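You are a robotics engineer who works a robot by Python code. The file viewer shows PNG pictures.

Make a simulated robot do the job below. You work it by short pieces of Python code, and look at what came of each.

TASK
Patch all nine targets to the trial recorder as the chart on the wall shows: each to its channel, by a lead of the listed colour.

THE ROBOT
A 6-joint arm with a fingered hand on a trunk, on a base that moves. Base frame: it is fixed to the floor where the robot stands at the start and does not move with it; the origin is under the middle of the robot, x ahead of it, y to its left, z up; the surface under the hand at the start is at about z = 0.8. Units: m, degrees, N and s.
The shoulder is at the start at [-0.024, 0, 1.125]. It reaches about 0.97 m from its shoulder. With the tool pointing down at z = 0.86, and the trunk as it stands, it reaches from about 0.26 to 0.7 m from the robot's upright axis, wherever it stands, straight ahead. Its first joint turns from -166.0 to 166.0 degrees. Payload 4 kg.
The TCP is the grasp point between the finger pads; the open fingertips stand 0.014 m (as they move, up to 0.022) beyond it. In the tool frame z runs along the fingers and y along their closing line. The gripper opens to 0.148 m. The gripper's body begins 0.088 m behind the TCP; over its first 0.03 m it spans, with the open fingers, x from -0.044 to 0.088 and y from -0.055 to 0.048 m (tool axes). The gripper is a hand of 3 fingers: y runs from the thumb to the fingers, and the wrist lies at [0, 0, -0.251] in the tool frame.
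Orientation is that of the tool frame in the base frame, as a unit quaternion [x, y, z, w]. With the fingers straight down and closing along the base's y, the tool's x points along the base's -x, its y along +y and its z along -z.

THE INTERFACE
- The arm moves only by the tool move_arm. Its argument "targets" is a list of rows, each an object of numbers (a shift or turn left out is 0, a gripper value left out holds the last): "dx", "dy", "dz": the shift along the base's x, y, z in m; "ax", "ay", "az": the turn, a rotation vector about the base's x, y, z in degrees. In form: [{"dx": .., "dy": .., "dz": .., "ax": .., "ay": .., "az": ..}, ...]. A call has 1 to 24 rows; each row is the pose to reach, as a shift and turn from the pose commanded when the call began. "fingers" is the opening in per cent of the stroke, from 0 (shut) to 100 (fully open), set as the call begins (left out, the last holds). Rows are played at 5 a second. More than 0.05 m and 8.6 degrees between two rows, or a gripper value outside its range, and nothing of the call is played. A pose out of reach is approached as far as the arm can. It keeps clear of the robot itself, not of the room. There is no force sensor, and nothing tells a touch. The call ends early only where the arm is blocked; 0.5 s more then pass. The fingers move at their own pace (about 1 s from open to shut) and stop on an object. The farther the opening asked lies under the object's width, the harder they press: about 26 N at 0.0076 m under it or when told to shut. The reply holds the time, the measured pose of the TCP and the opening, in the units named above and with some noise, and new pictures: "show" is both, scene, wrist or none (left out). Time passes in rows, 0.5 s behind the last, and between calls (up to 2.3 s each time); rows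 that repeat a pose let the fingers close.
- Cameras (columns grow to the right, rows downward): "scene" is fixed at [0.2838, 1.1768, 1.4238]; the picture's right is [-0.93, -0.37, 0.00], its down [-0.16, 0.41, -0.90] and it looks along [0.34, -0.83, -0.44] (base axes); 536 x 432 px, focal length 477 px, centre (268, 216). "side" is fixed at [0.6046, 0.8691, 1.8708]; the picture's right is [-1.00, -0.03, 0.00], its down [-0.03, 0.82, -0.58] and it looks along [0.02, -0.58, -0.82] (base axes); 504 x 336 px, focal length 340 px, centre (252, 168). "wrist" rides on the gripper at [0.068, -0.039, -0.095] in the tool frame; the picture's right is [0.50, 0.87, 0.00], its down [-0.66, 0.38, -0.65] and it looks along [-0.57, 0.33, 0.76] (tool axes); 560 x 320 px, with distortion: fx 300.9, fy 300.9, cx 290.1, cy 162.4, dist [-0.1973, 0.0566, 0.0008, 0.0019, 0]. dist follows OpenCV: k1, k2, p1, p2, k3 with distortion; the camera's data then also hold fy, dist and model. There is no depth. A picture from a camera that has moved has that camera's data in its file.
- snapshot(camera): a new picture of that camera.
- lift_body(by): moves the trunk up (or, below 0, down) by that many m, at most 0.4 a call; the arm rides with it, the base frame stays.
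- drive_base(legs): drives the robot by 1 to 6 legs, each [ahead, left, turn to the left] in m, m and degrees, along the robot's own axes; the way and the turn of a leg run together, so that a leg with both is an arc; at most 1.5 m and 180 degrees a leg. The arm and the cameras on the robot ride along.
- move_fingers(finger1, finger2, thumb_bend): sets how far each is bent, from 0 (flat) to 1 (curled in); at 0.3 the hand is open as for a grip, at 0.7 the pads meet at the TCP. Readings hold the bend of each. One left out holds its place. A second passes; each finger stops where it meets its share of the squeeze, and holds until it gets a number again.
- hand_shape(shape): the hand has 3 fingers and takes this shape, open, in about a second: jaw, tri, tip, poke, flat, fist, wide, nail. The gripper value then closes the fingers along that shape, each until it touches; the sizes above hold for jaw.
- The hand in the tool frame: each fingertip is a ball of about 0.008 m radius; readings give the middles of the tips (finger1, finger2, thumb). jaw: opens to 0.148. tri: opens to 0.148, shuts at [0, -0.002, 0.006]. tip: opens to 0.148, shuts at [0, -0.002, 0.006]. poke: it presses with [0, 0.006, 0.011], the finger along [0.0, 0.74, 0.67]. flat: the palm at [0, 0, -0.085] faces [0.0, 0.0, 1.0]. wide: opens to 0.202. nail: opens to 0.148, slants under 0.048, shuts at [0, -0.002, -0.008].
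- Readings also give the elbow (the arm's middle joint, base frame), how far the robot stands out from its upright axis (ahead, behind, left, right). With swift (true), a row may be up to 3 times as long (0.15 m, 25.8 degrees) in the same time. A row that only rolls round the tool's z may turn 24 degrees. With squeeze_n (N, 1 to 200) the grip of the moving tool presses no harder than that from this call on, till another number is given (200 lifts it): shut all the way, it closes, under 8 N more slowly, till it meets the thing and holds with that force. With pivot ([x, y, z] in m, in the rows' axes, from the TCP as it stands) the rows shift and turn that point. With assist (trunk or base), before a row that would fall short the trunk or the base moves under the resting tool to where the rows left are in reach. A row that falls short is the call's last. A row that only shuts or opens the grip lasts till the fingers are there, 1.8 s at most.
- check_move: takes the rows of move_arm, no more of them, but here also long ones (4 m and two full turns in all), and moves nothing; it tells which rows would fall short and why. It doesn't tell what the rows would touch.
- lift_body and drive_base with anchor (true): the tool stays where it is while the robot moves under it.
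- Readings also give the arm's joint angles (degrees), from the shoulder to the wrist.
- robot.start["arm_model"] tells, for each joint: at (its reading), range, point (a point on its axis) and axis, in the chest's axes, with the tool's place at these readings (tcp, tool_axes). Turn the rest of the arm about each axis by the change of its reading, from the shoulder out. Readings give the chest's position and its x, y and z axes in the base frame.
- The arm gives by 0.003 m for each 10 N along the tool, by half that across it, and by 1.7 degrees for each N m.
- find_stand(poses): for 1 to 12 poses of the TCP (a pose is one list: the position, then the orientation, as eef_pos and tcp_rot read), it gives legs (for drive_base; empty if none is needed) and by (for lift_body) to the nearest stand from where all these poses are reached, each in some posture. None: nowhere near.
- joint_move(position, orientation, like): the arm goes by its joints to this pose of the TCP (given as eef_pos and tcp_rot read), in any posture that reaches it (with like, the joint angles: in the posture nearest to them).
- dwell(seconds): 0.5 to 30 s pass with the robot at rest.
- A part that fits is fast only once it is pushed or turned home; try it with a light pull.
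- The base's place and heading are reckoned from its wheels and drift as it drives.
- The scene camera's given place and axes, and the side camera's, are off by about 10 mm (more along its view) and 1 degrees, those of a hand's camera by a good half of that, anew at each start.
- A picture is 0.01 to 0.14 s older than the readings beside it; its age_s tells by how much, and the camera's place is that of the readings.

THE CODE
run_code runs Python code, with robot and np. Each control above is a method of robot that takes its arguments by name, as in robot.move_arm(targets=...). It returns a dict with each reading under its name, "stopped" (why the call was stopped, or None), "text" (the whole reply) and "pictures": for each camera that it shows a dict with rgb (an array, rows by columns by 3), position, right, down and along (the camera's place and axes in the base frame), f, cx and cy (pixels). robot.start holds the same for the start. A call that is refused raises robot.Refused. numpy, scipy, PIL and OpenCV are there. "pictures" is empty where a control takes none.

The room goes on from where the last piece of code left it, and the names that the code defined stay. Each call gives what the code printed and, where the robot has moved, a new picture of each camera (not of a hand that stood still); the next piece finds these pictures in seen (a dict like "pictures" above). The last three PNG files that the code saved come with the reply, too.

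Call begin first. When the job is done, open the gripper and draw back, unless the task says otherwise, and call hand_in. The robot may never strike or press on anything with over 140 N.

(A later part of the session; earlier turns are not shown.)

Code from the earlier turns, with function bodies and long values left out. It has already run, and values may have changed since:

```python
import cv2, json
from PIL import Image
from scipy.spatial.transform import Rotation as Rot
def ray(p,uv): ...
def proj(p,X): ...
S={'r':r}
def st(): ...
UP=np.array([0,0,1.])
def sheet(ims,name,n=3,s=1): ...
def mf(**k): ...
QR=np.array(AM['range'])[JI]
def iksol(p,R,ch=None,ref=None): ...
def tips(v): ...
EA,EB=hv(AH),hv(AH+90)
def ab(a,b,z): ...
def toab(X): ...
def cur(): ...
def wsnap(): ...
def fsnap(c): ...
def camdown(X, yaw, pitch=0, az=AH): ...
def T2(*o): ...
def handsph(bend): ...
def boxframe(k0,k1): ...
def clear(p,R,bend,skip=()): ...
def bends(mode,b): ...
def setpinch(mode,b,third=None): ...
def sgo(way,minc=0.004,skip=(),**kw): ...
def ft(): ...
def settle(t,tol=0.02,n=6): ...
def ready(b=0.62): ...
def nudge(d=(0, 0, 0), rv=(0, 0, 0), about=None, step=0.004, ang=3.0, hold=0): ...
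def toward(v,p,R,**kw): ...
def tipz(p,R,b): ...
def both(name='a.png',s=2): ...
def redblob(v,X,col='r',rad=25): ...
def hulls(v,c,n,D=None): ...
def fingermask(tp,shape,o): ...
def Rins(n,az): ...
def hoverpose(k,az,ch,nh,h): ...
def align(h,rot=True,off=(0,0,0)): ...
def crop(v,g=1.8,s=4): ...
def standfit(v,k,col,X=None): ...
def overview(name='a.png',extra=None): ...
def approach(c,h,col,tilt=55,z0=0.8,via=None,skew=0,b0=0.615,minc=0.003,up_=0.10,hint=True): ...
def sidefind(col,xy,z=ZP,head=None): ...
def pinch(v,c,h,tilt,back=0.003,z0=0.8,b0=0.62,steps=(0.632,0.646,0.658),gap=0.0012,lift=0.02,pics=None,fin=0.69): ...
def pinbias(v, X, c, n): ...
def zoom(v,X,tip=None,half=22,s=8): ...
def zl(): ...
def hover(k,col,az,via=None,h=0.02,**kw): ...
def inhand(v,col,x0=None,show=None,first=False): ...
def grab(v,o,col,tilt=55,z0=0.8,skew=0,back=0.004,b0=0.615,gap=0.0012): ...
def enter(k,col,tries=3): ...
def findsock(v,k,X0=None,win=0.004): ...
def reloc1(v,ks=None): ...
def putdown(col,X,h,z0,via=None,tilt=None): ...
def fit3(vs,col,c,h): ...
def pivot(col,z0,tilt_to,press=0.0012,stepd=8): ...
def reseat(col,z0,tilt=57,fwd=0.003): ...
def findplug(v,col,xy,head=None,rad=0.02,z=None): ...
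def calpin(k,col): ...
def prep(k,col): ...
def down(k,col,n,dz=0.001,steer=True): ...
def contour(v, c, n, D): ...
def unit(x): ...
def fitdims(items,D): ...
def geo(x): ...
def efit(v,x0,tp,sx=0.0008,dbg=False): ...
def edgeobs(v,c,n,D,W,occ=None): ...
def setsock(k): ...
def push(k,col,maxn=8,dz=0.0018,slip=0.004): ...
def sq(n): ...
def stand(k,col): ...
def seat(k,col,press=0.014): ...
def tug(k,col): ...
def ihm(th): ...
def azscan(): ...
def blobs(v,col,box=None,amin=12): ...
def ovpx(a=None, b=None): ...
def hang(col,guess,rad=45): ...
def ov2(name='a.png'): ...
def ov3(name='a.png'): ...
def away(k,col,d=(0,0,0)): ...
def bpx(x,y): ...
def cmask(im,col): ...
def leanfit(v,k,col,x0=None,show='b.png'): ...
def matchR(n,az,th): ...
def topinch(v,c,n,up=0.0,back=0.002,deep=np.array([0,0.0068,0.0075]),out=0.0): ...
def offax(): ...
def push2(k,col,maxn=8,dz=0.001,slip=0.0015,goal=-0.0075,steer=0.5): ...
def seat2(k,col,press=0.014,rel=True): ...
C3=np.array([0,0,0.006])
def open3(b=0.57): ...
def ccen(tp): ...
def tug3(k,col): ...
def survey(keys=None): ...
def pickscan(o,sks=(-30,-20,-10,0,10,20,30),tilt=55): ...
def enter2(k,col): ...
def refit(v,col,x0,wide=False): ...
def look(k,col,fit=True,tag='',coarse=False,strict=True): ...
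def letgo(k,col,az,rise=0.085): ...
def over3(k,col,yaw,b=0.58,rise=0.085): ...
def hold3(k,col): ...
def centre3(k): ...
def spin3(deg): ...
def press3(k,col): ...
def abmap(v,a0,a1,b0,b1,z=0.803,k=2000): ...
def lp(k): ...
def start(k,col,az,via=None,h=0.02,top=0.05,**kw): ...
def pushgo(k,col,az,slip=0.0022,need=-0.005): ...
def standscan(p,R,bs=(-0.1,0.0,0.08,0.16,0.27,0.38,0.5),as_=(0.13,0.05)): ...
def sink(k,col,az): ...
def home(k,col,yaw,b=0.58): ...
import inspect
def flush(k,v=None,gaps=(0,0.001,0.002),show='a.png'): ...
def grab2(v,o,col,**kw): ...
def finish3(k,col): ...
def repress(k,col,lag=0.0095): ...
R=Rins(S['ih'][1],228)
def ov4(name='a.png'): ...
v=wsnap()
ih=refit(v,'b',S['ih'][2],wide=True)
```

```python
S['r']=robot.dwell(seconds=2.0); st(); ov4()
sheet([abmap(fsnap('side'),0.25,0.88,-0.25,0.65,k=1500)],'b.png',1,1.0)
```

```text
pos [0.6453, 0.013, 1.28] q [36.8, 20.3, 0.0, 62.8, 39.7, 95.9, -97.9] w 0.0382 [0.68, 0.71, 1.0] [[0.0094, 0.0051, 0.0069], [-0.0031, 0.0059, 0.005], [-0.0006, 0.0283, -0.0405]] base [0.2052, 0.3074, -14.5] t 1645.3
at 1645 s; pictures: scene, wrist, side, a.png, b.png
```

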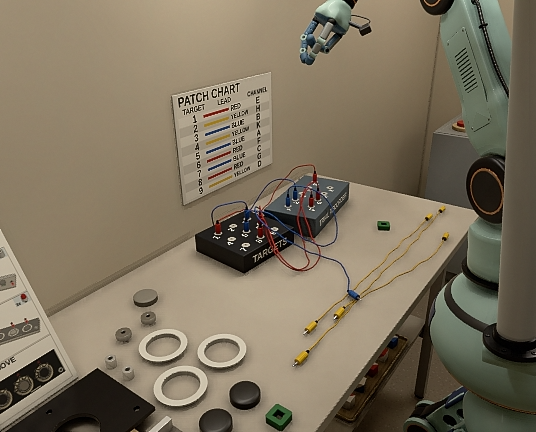

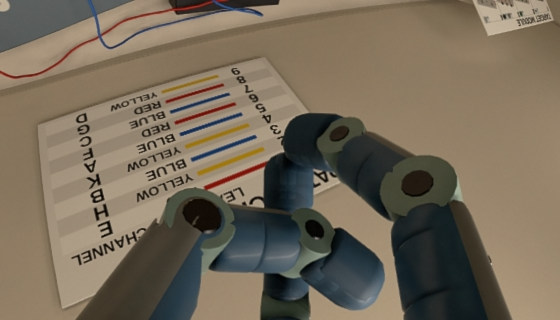

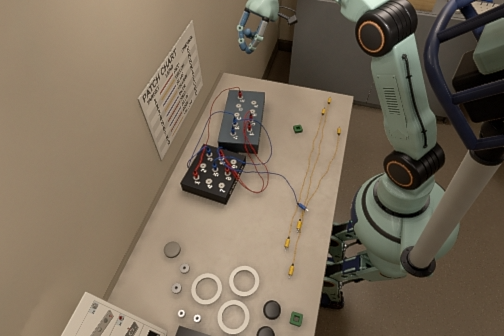

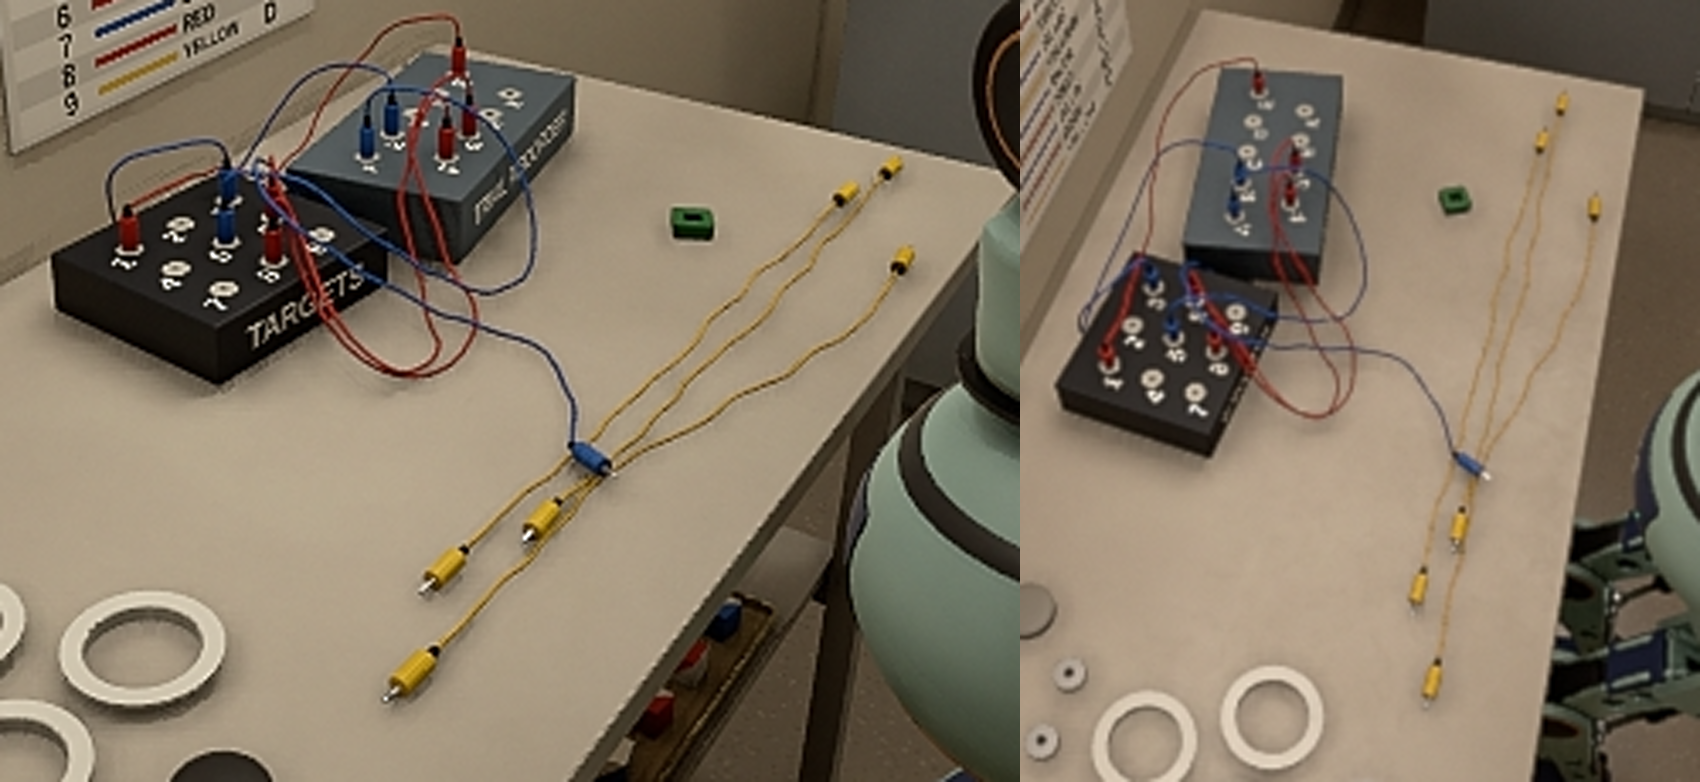

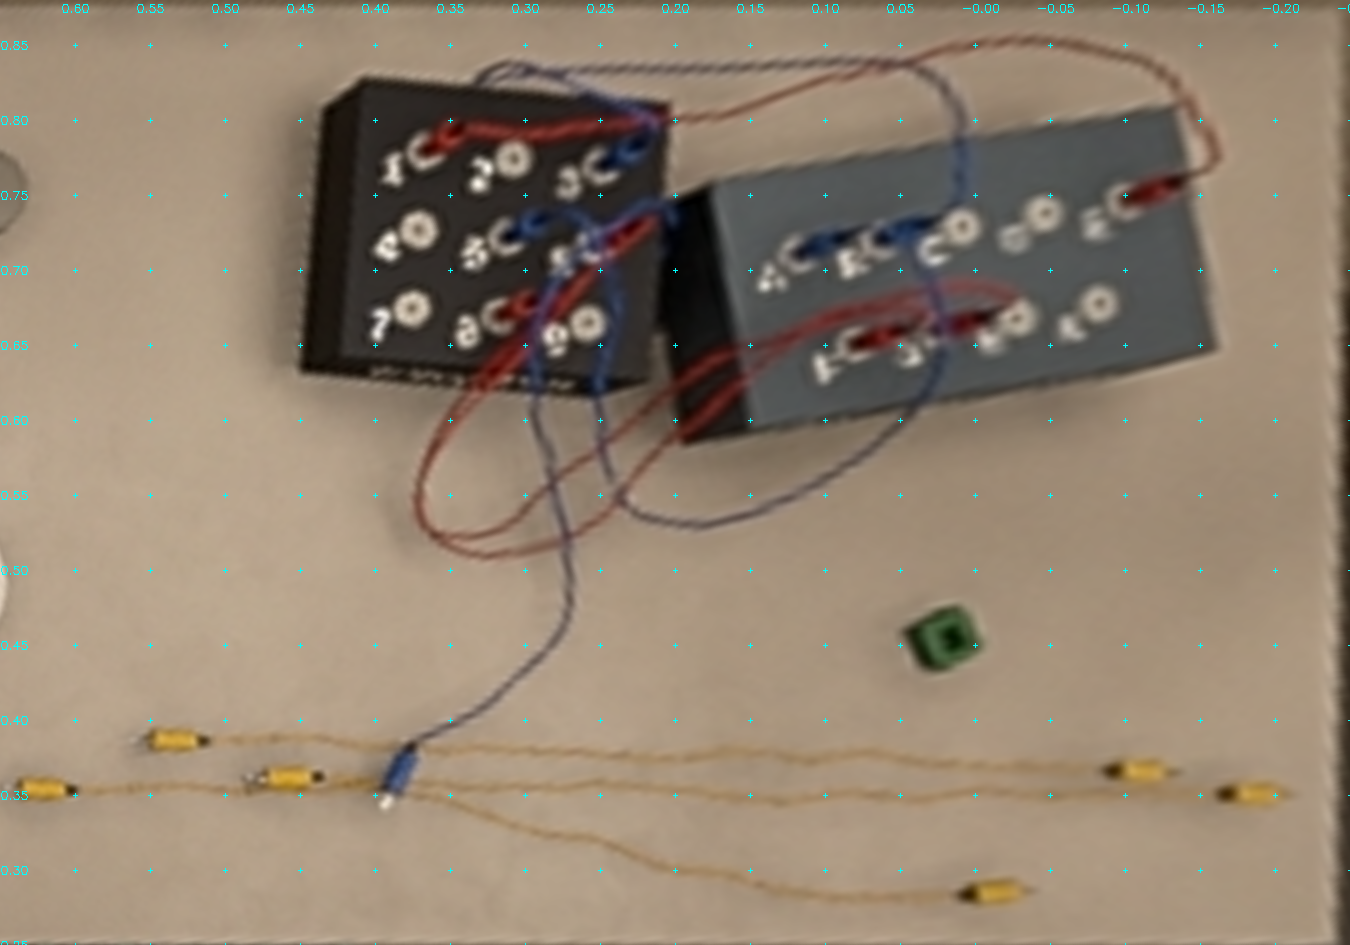

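```python
mf(finger1=0.45,finger2=0.45)
p,R=camdown(ab(0.68,0.24,1.12),270,0); print(iksol(p,R),toab(p))
for yaw in (0,45,90,135,180,225,270,315):
    p,R=camdown(ab(0.68,0.24,1.14),yaw,0); print(yaw,iksol(p,R),toab(p).round(3),clear(p,R,[0.45,0.45,1]))
```

```text
(array([  -5.3175,   30.3423,   92.7866,  -52.2561,   55.3116, -125.4344]), True) [0.6834 0.2439 1.0083]
0 (array([ 20.2629,  16.7309, 114.1855,  76.339 ,  24.4193,  19.2847]), True) [0.676 0.243 1.028] {}
45 (array([27.9228, 30.4464, 90.2461, 51.6068, 62.3629,  3.9753]), True) [0.675 0.24  1.028] {}
90 (array([ 24.5148,  50.6065,  50.9107,  33.679 ,  98.7648, -12.1968]), True) [0.677 0.236 1.028] {}
135 (array([ 15.9381,  64.4598,  22.6187,  12.3579, 124.2467, -42.9633]), False) [0.68  0.235 1.028] {'wall': -0.0026}
180 (array([  5.9027,  61.0372,  29.0739, -13.0974, 119.5699, -82.1748]), False) [0.684 0.237 1.028] {'wall': -0.0237}
225 (array([  -2.4696,   48.5633,   53.6414,  -33.3424,   94.3518, -111.87  ]), True) [0.685 0.24  1.028] {}
270 (array([  -5.3442,   28.648 ,   92.0332,  -50.9615,   56.8497, -127.7291]), True) [0.683 0.244 1.028] {}
315 (array([   3.2413,   15.8517,  114.9187,  -75.5671,   17.6267, -143.055 ]), True) [0.68  0.245 1.028] {}
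at 1647 s; pictures: scene, wrist, side
```

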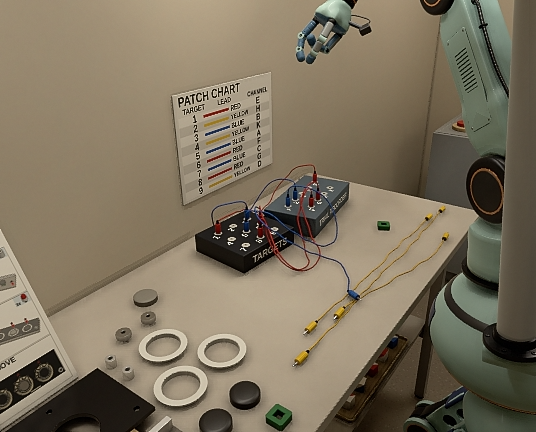

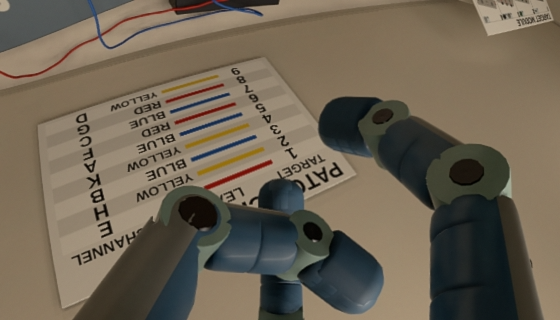

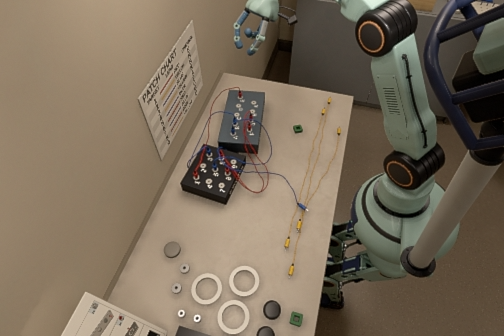

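```python
mf(finger1=0.3,finger2=0.3); settle([0.3,0.3,1.0],0.05); mf(thumb_bend=0.3); settle([0.3,0.3,0.3],0.05)
p,R=camdown(ab(0.69,0.235,1.13),270,0); sgo([(p+UP*0.1,R),(p,R)]); st()
v=wsnap(); Image.fromarray(cv2.resize(np.clip(v['rgb']*1.5,0,255).astype(np.uint8),None,fx=3,fy=3,interpolation=cv2.INTER_CUBIC)).save('a.png')
```

```text
pos [0.7316, 0.0523, 1.0173] q [-4.8, 30.7, 0.0, 90.3, -51.4, 56.0, -127.7] w 0.1262 [0.3, 0.3, 0.3] [[0.0711, 0.042, 0.0061], [-0.0717, 0.0402, 0.0056], [0.0004, -0.0816, 0.0056]] base [0.2052, 0.3074, -14.5] t 1658.1
at 1658 s; pictures: scene, wrist, side, a.png
```

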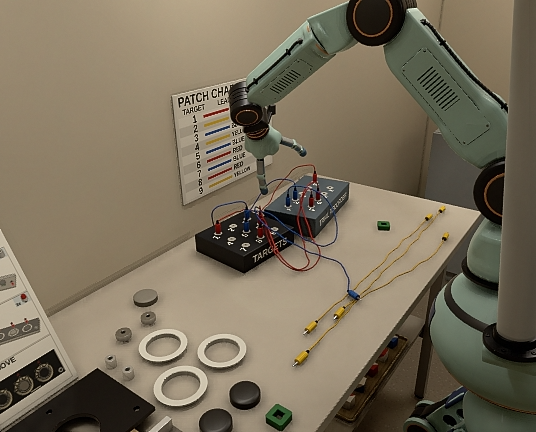

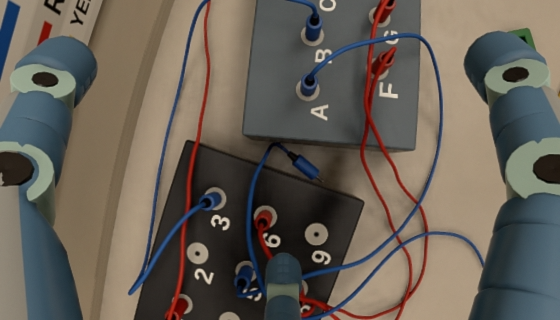

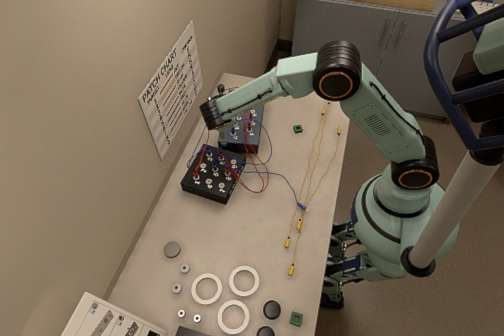

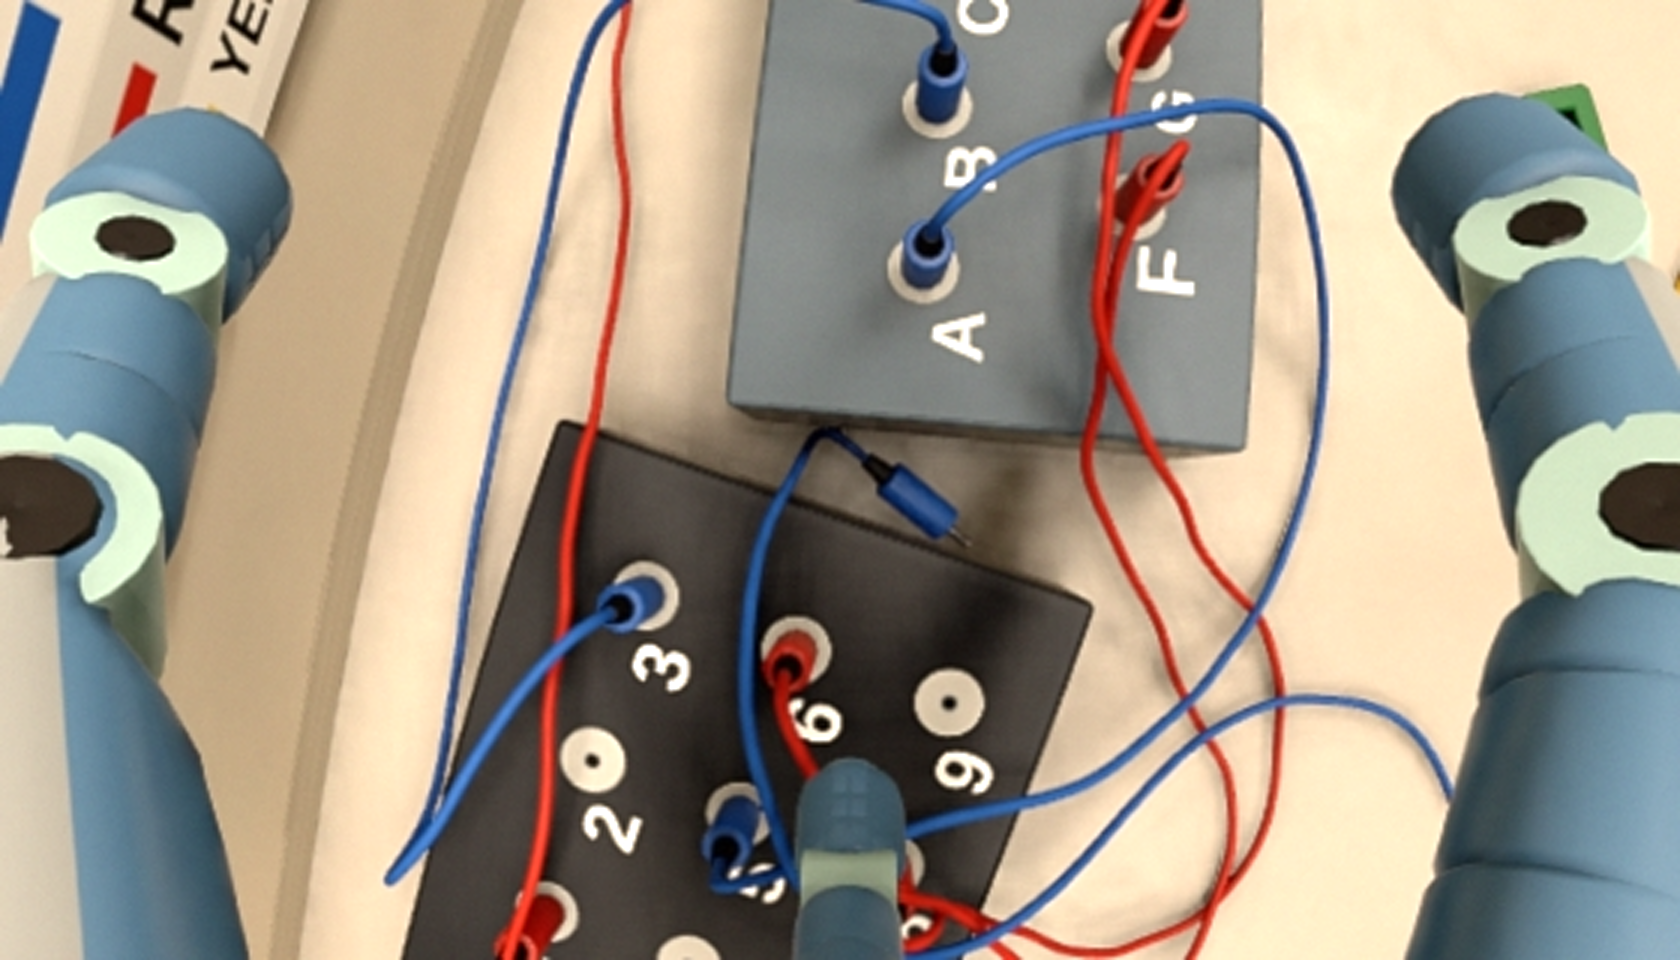

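```python
V=[]
for a,b,z,pt in [(0.68,0.29,1.13,0),(0.60,0.28,1.12,15),(0.75,0.27,1.14,0)]:
    p,R=camdown(ab(a,b,z),270,pt); sgo([(p,R)],step=0.02); V.append(wsnap())
reloc1(V[-1]); 
sheet([cv2.resize(np.clip(v['rgb'][:,130:450]*1.5,0,255).astype(np.uint8),None,fx=2,fy=2,interpolation=cv2.INTER_CUBIC) for v in V],'a.png',3,1.0)
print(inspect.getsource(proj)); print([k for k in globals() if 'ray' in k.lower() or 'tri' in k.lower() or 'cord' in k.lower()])
```

```text
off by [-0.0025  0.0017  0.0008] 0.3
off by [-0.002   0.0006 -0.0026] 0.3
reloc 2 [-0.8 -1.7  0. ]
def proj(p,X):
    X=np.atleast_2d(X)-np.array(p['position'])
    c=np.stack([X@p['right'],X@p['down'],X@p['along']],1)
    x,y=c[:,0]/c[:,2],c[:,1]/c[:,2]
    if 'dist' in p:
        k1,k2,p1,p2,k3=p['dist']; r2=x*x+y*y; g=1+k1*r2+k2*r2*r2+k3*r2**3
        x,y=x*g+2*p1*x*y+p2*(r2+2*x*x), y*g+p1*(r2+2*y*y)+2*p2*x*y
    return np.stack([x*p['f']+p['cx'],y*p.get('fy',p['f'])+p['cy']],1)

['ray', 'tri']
at 1662 s; pictures: scene, wrist, side, a.png
```

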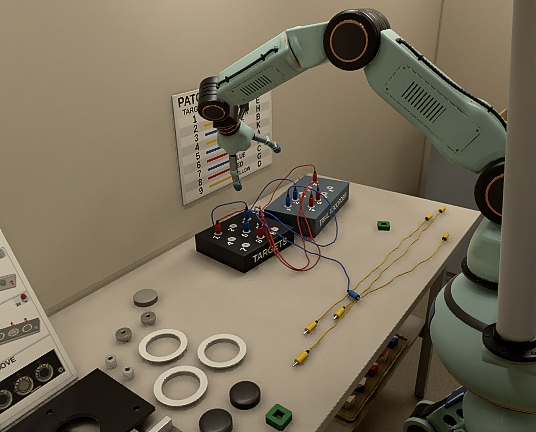

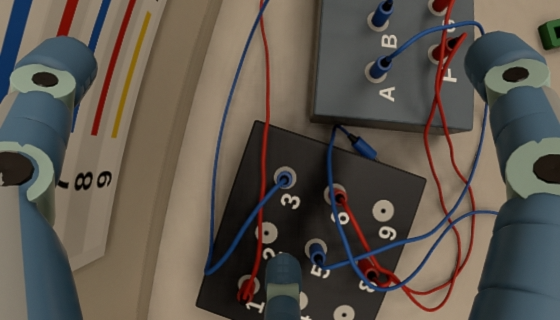

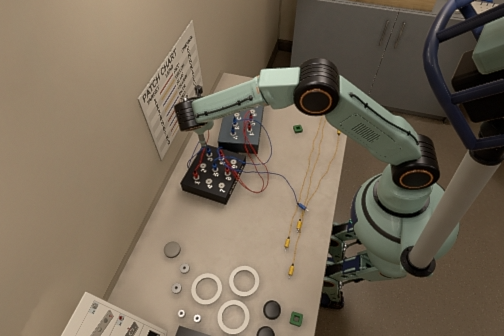

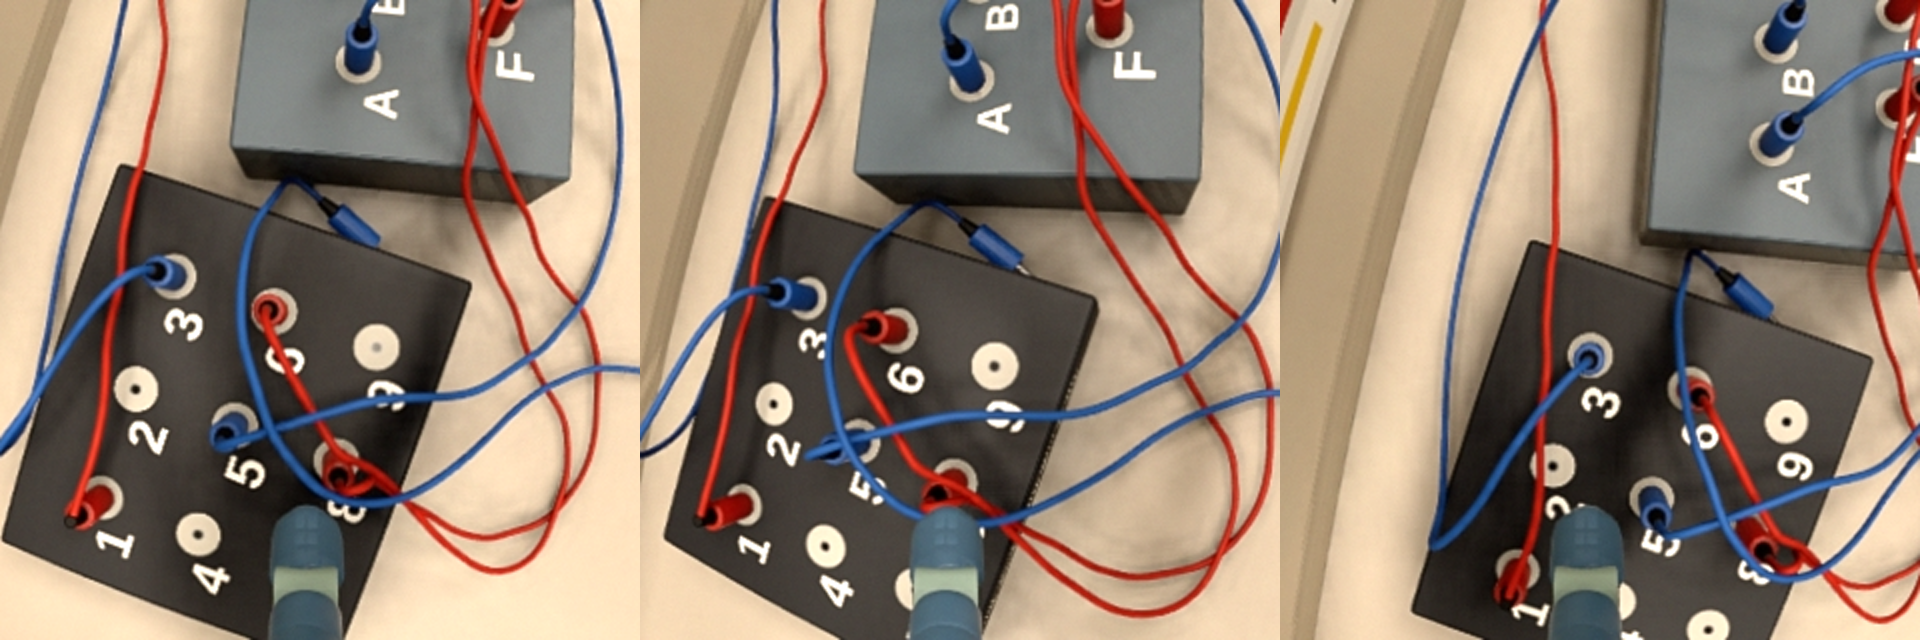

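```python
def poly(pts,x0,n=200):
    P=(np.array(pts,float)-[x0,0]+0.5)/2-0.5+[130,0]
    from scipy.interpolate import CubicSpline
    s=np.r_[0,np.cumsum(np.linalg.norm(np.diff(P,axis=0),axis=1))]; return CubicSpline(s,P)(np.linspace(0,s[-1],n))
P0=poly([(293,182),(270,205),(252,235),(243,270),(241,310),(245,350),(255,390),(268,425),(290,462),(320,490)],0,16)
P1=poly([(933,203),(900,222),(865,252),(842,285),(831,325),(829,370),(833,410),(845,445),(870,480),(900,505)],640)
P2=poly([(1693,252),(1683,285),(1679,320),(1682,365),(1692,415),(1706,465),(1722,515),(1745,558),(1775,577)],1280)
CD=[]
for u in P0:
    d=ray(V[0],u); d=d[1] if isinstance(d,tuple) else d; d=np.array(d).reshape(-1)
    zs=np.linspace(0.80,0.96,321); X=V[0]['position']+d[None]*((zs-V[0]['position'][2])/d[2])[:,None]
    e1=np.linalg.norm(proj(V[1],X)[:,None]-P1[None],axis=2).min(1); e2=np.linalg.norm(proj(V[2],X)[:,None]-P2[None],axis=2).min(1)
    i=(e1**2+e2**2).argmin(); CD.append(X[i]); print(toab(X[i]).round(4),zs[e1.argmin()].round(4),zs[e2.argmin()].round(4),e1[i].round(1),e2[i].round(1))
CD=np.array(CD)
```

```text
[0.7103 0.2231 0.823 ] 0.8235 0.822 0.2 0.2
[0.714  0.2372 0.844 ] 0.847 0.844 0.4 0.3
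[0.7158 0.2503 0.8625] 0.863 0.862 0.3 0.2
[0.7157 0.2623 0.8785] 0.879 0.877 0.2 0.5
[0.7141 0.273  0.8905] 0.8925 0.8895 0.5 0.4
[0.7117 0.2827 0.9   ] 0.9005 0.8995 0.1 0.3
[0.709  0.2914 0.906 ] 0.9055 0.9065 0.2 0.4
[0.7058 0.2995 0.911 ] 0.909 0.914 0.9 0.9
[0.7023 0.3071 0.9145] 0.9125 0.9195 0.9 1.4
[0.6981 0.3141 0.9185] 0.916 0.9215 1.1 1.0
[0.6939 0.321  0.92  ] 0.9195 0.922 0.2 0.7
[0.6893 0.3276 0.921 ] 0.921 0.922 0.2 0.4
[0.6842 0.334  0.921 ] 0.921 0.919 0.1 0.5
[0.6784 0.3404 0.918 ] 0.919 0.915 0.4 0.6
[0.6715 0.3462 0.914 ] 0.9165 0.911 0.5 0.5
[0.6638 0.3504 0.9125] 0.913 0.9025 0.2 0.3
at 1662 s; pictures: none, as the robot has not moved
```

```python
Xc=ab(0.715,0.268,0.8852)
def Rcord(t,psi=0):
    z=EB*np.sin(np.radians(t))-UP*np.cos(np.radians(t)); y=EA.copy(); R=np.stack([np.cross(y,z),y,z],1)
    return Rot.from_rotvec(UP*np.radians(psi)).as_matrix()@R
print(C3)
for t in (0,10,20,30):
    R=Rcord(t); p=Xc-R@(C3-np.array([0,0,0.002])); print(t,iksol(p,R),clear(p,R,[0.63]*3),clear(p,R,[0.7]*3))
R=Rcord(20); p=Xc-R@(C3-np.array([0,0,0.002]))
sgo([(cur()[0]+UP*0.06,None)]); open3(0.62)
sgo([(ab(0.68,0.24,1.08),R),(p-R[:,2]*0.09,R),(p-R[:,2]*0.035,R)],step=0.015); v=wsnap(); reloc1(v); v=wsnap()
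def showcord(v,CD,name='a.png',s=3):
    im=cv2.resize(np.clip(v['rgb']*1.6,0,255).astype(np.uint8),None,fx=s,fy=s,interpolation=cv2.INTER_CUBIC)
    for u in proj(v,CD): cv2.circle(im,tuple(np.round((u+0.5)*s-0.5).astype(int).tolist()),3,(0,255,0),-1)
    for u in proj(v,np.array(tips(v))): cv2.drawMarker(im,tuple(np.round((u+0.5)*s-0.5).astype(int).tolist()),(255,0,255),0,10,1)
    cv2.circle(im,tuple(np.round((proj(v,Xc)[0]+0.5)*s-0.5).astype(int).tolist()),7,(255,255,0),1)
    Image.fromarray(im).save(name)
showcord(v,CD)
```

```text
[0.    0.    0.006]
0 (array([ 7.7063, 45.8117, 73.4655,  1.278 , 53.1352, -8.346 ]), True) {'tbox': 0.0219, '3': 0.0071, '6': 0.0074} {'tbox': 0.0219, '3': 0.0102, '6': 0.0067}
10 (array([ 11.7332,  47.3552,  71.1752,  13.6031,  56.7535, -19.3577]), True) {'tbox': 0.0188, 'rbox': 0.0202, '3': 0.0073, '6': 0.0071} {'tbox': 0.0207, '3': 0.0106, '6': 0.0073}
20 (array([ 15.4984,  50.058 ,  67.9289,  24.1851,  62.4044, -28.1988]), True) {'tbox': 0.0158, 'rbox': 0.0159, '3': 0.0067, '6': 0.0068} {'tbox': 0.0197, '3': 0.0118, '6': 0.007}
30 (array([ 18.8654,  53.8469,  63.7065,  33.0412,  69.4534, -34.6686]), True) {'tbox': 0.0128, 'rbox': 0.0105, '3': 0.0072, '6': 0.0065} {'tbox': 0.0187, 'rbox': 0.0238, '3': 0.0135, '6': 0.0067}
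reloc 1 [-0.8 -1.   0. ]
at 1674 s; pictures: scene, wrist, side, a.png
```

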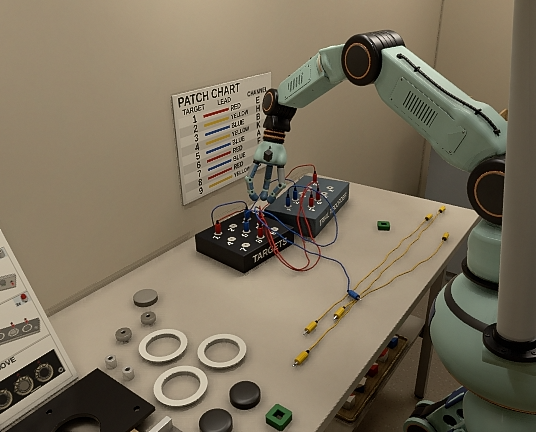

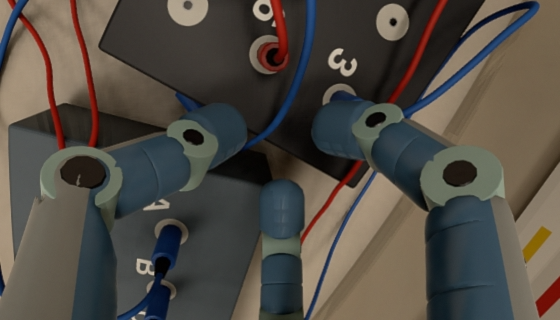

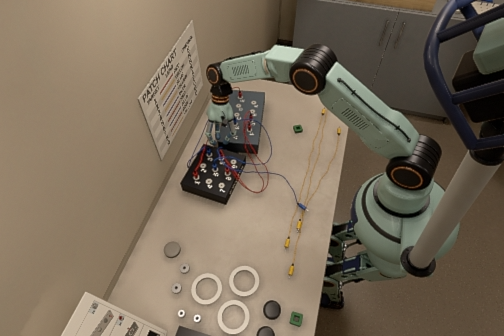

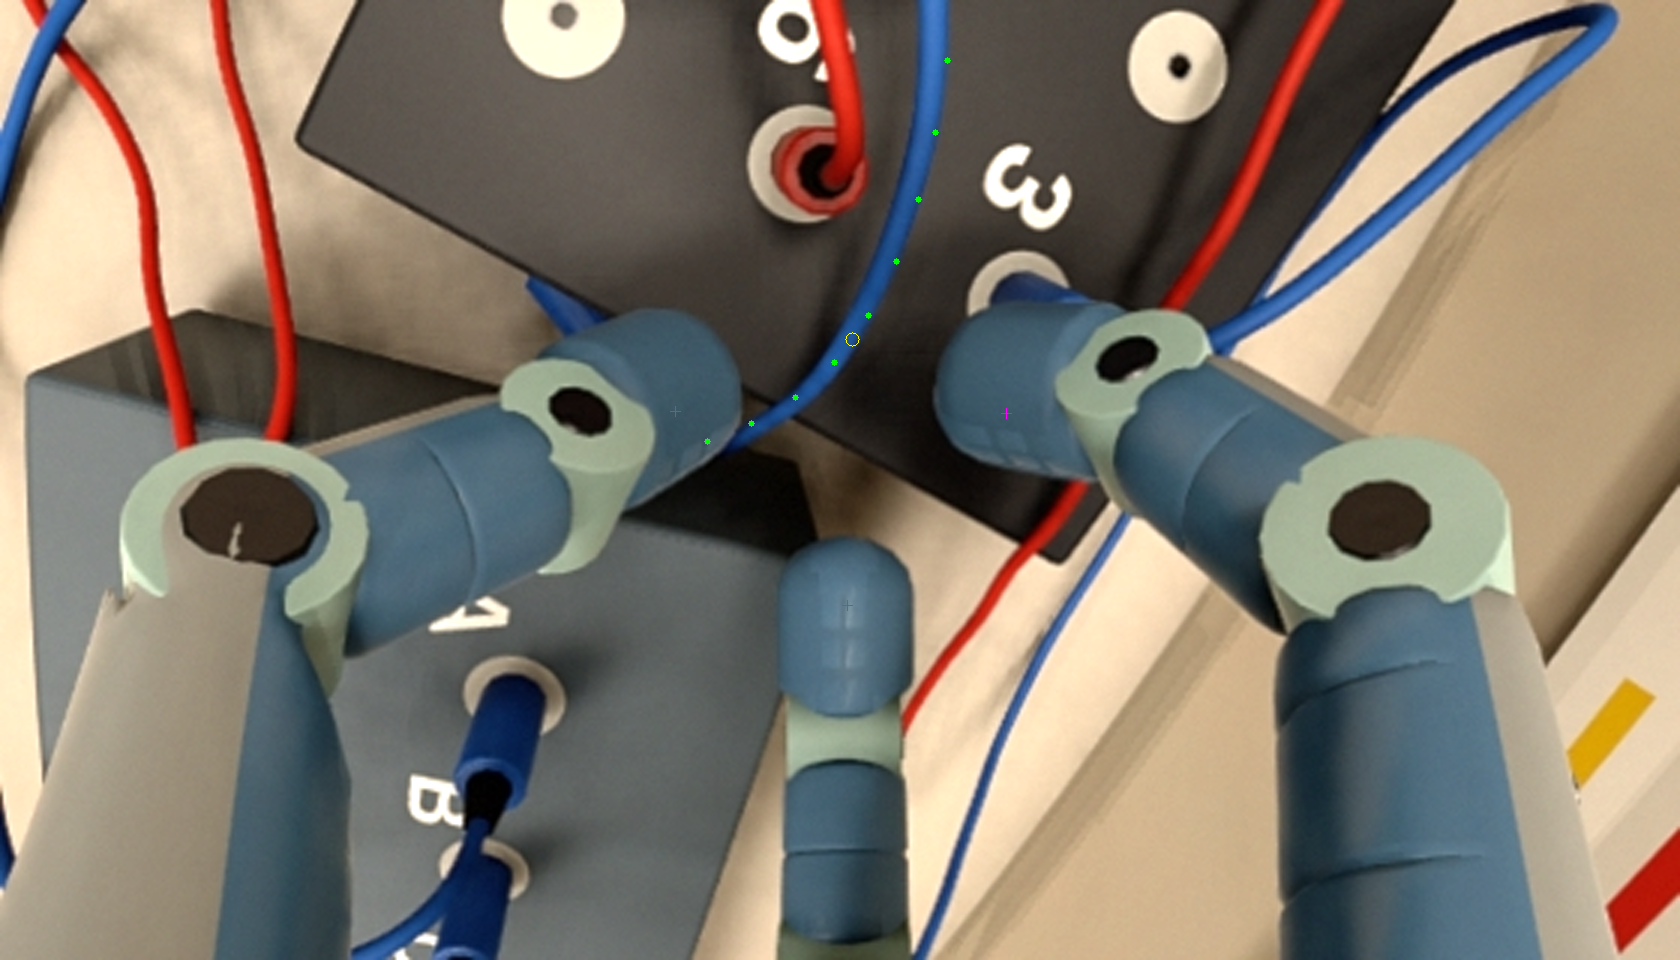

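```python
sgo([(p-R[:,2]*0.012,R)],step=0.008); v=wsnap(); toward(v,p,R,step=0.005); v0=wsnap()
sq(18)
for b in (0.65,0.68,0.74): mf(finger1=b,finger2=b,thumb_bend=b)
ft(); v1=wsnap(); nudge(UP*0.015,step=0.005); v2=wsnap(); ft()
sheet([cv2.resize(np.clip(x['rgb'][0:260,150:410]*1.6,0,255).astype(np.uint8),None,fx=2.3,fy=2.3,interpolation=cv2.INTER_CUBIC) for x in (v0,v1,v2)],'a.png',3,1.0)
```

```text
[0.7, 0.69, 0.69] [[0.0085, 0.0052, 0.005], [-0.0084, 0.0067, 0.005], [-0.0005, -0.0069, 0.0047]]
[0.7, 0.69, 0.69] [[0.0085, 0.0052, 0.005], [-0.0084, 0.0067, 0.005], [-0.0005, -0.0069, 0.0047]]
at 1680 s; pictures: scene, wrist, side, a.png
```

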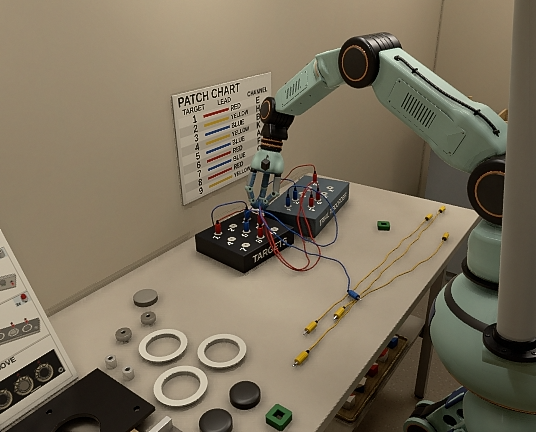

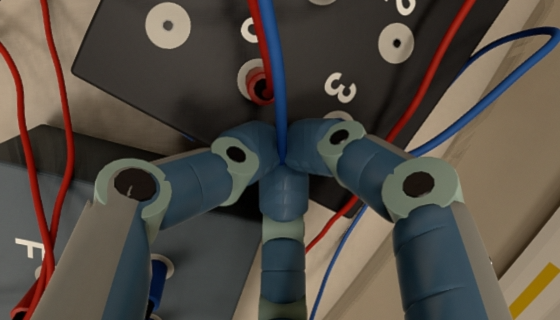

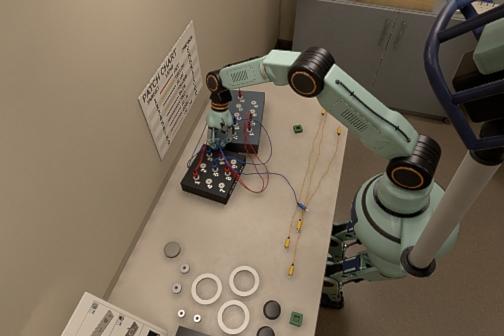

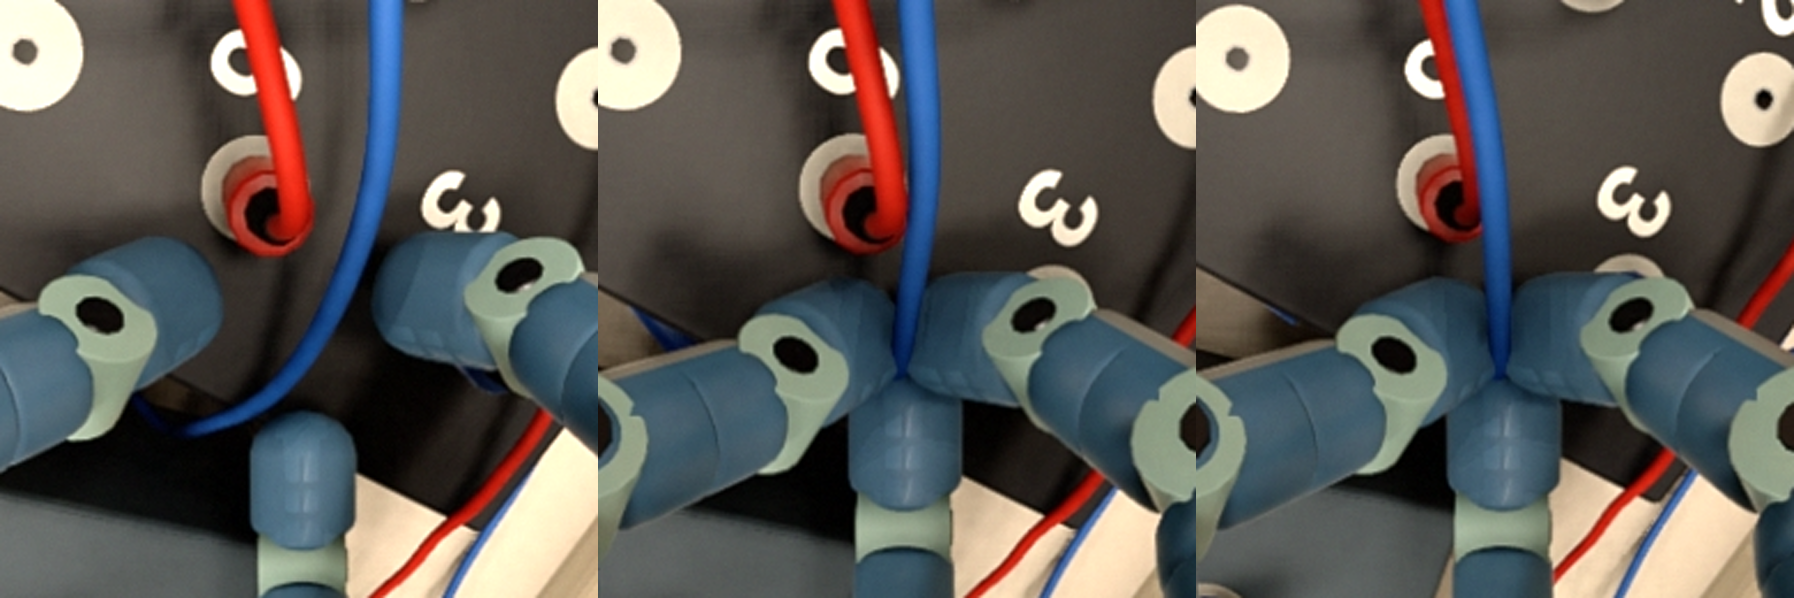

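```python
sgo([(ab(0.703,0.240,0.935),None),(ab(0.695,0.232,1.0),None),(ab(0.68,0.232,1.08),None)],step=0.008); S['r']=robot.dwell(seconds=1.0); ft(); ov4()
```

```text
[0.7, 0.69, 0.69] [[0.0085, 0.0052, 0.005], [-0.0084, 0.0067, 0.005], [-0.0005, -0.0069, 0.0047]]
at 1688 s; pictures: scene, wrist, side, a.png
```

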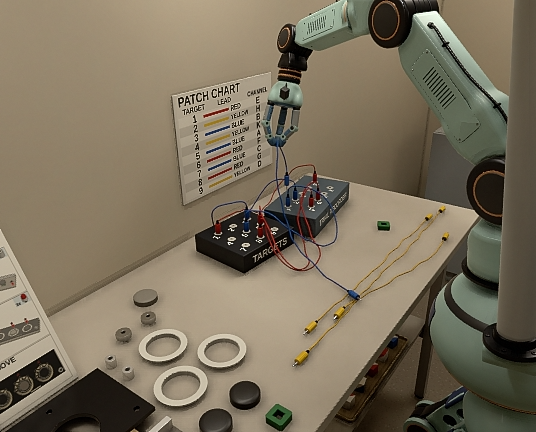

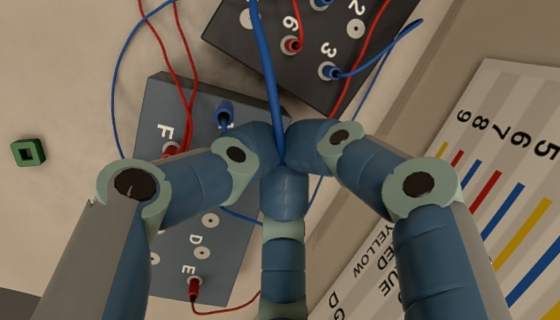

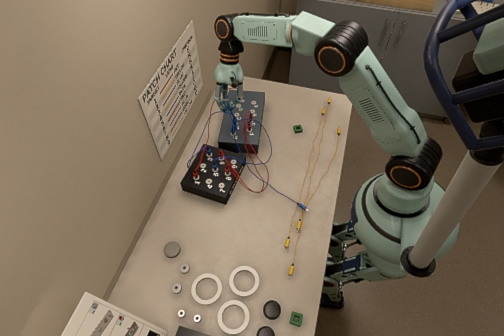

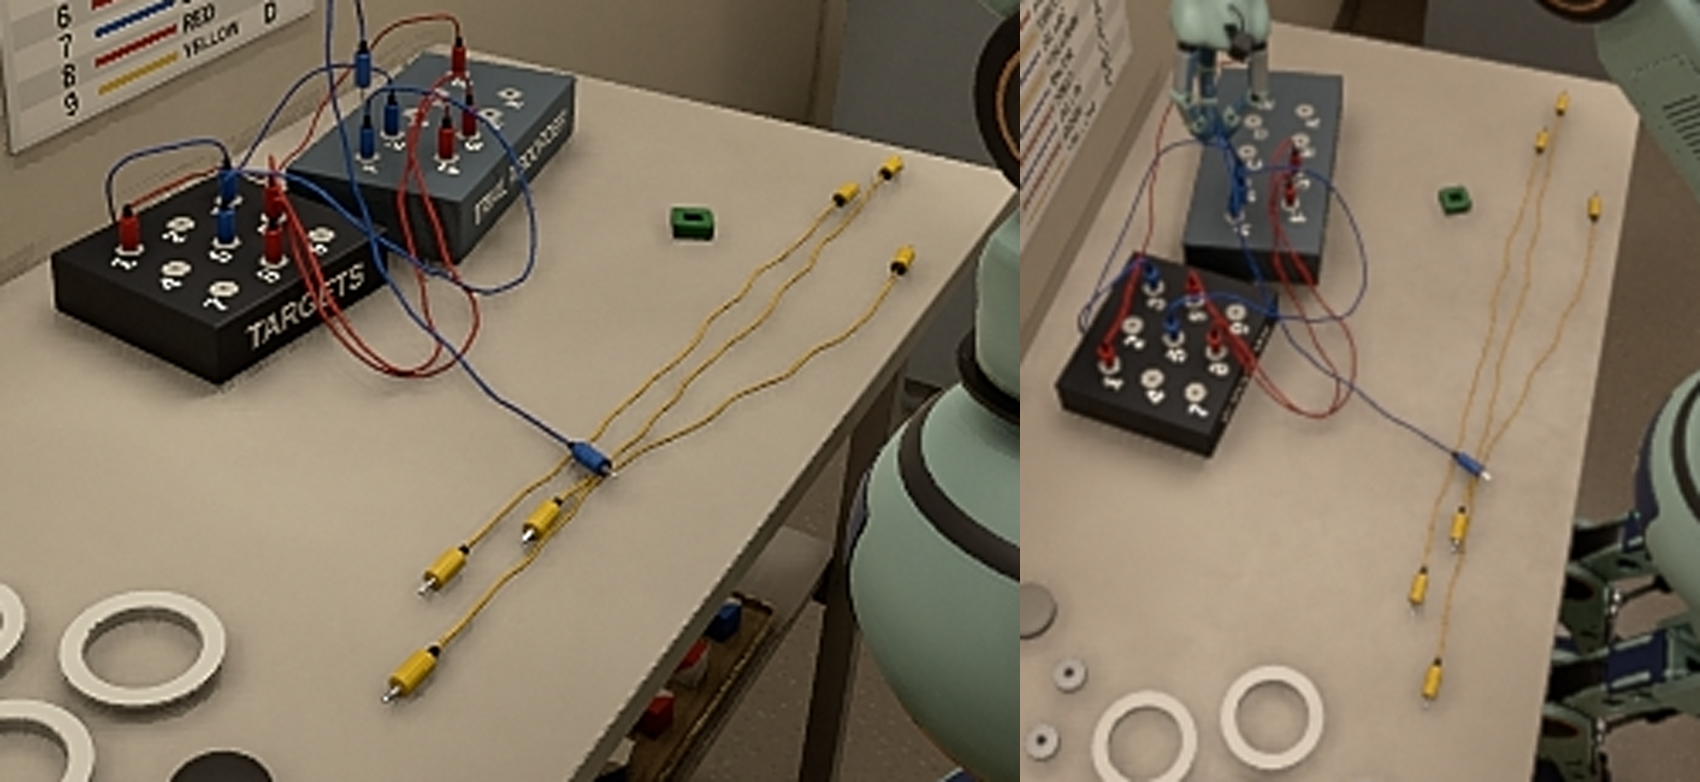

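```python
R0=cur()[1]; print(QR)
for t in [(0.50,0.33,1.2),(0.48,0.37,1.30),(0.48,0.38,1.37),(0.47,0.50,1.36),(0.47,0.45,1.28),(0.48,0.25,1.08),(0.52,-0.14,0.96),(0.52,-0.03,0.83)]: print(t,iksol(ab(*t),R0))
sgo([(ab(0.60,0.27,1.14),R0),(ab(0.50,0.33,1.20),R0),(ab(0.47,0.37,1.30),R0)],step=0.01); S['r']=robot.dwell(seconds=1.0); ov4()
```

```text
[[-164.  164.]
 [ -84.  118.]
 [   2.  147.]
 [-164.  164.]
 [-115.  115.]
 [-172.  172.]]
(0.5, 0.33, 1.2) (array([ 16.309 ,  -2.1202, 100.5705,  21.576 ,  80.5508, -21.4585]), True)
(0.48, 0.37, 1.3) (array([ 11.248 ,  -7.0006,  89.5405,  21.0765,  93.5524, -10.9549]), True)
(0.48, 0.38, 1.37) (array([  9.8133,  -4.8702,  75.2416,  21.6479, 104.3841,  -5.1582]), True)
(0.47, 0.5, 1.36) (array([-12.1168,  -6.6019,  79.0155,  17.8972,  95.3751,  13.9742]), True)
(0.47, 0.45, 1.28) (array([-2.8327, -9.6613, 95.6347, 19.5572, 85.4543,  0.9892]), True)
(0.48, 0.25, 1.08) (array([ 27.587 ,   5.6579, 112.2303,  23.1675,  66.6144, -39.4853]), True)
(0.52, -0.14, 0.96) (array([ 54.607 ,  65.7409,  29.2185,  17.6962,  96.9991, -56.0411]), True)
(0.52, -0.03, 0.83) (array([ 47.5001,  56.0611,  71.2324,  21.1094,  64.2957, -60.4323]), True)
at 1697 s; pictures: scene, wrist, side, a.png
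```

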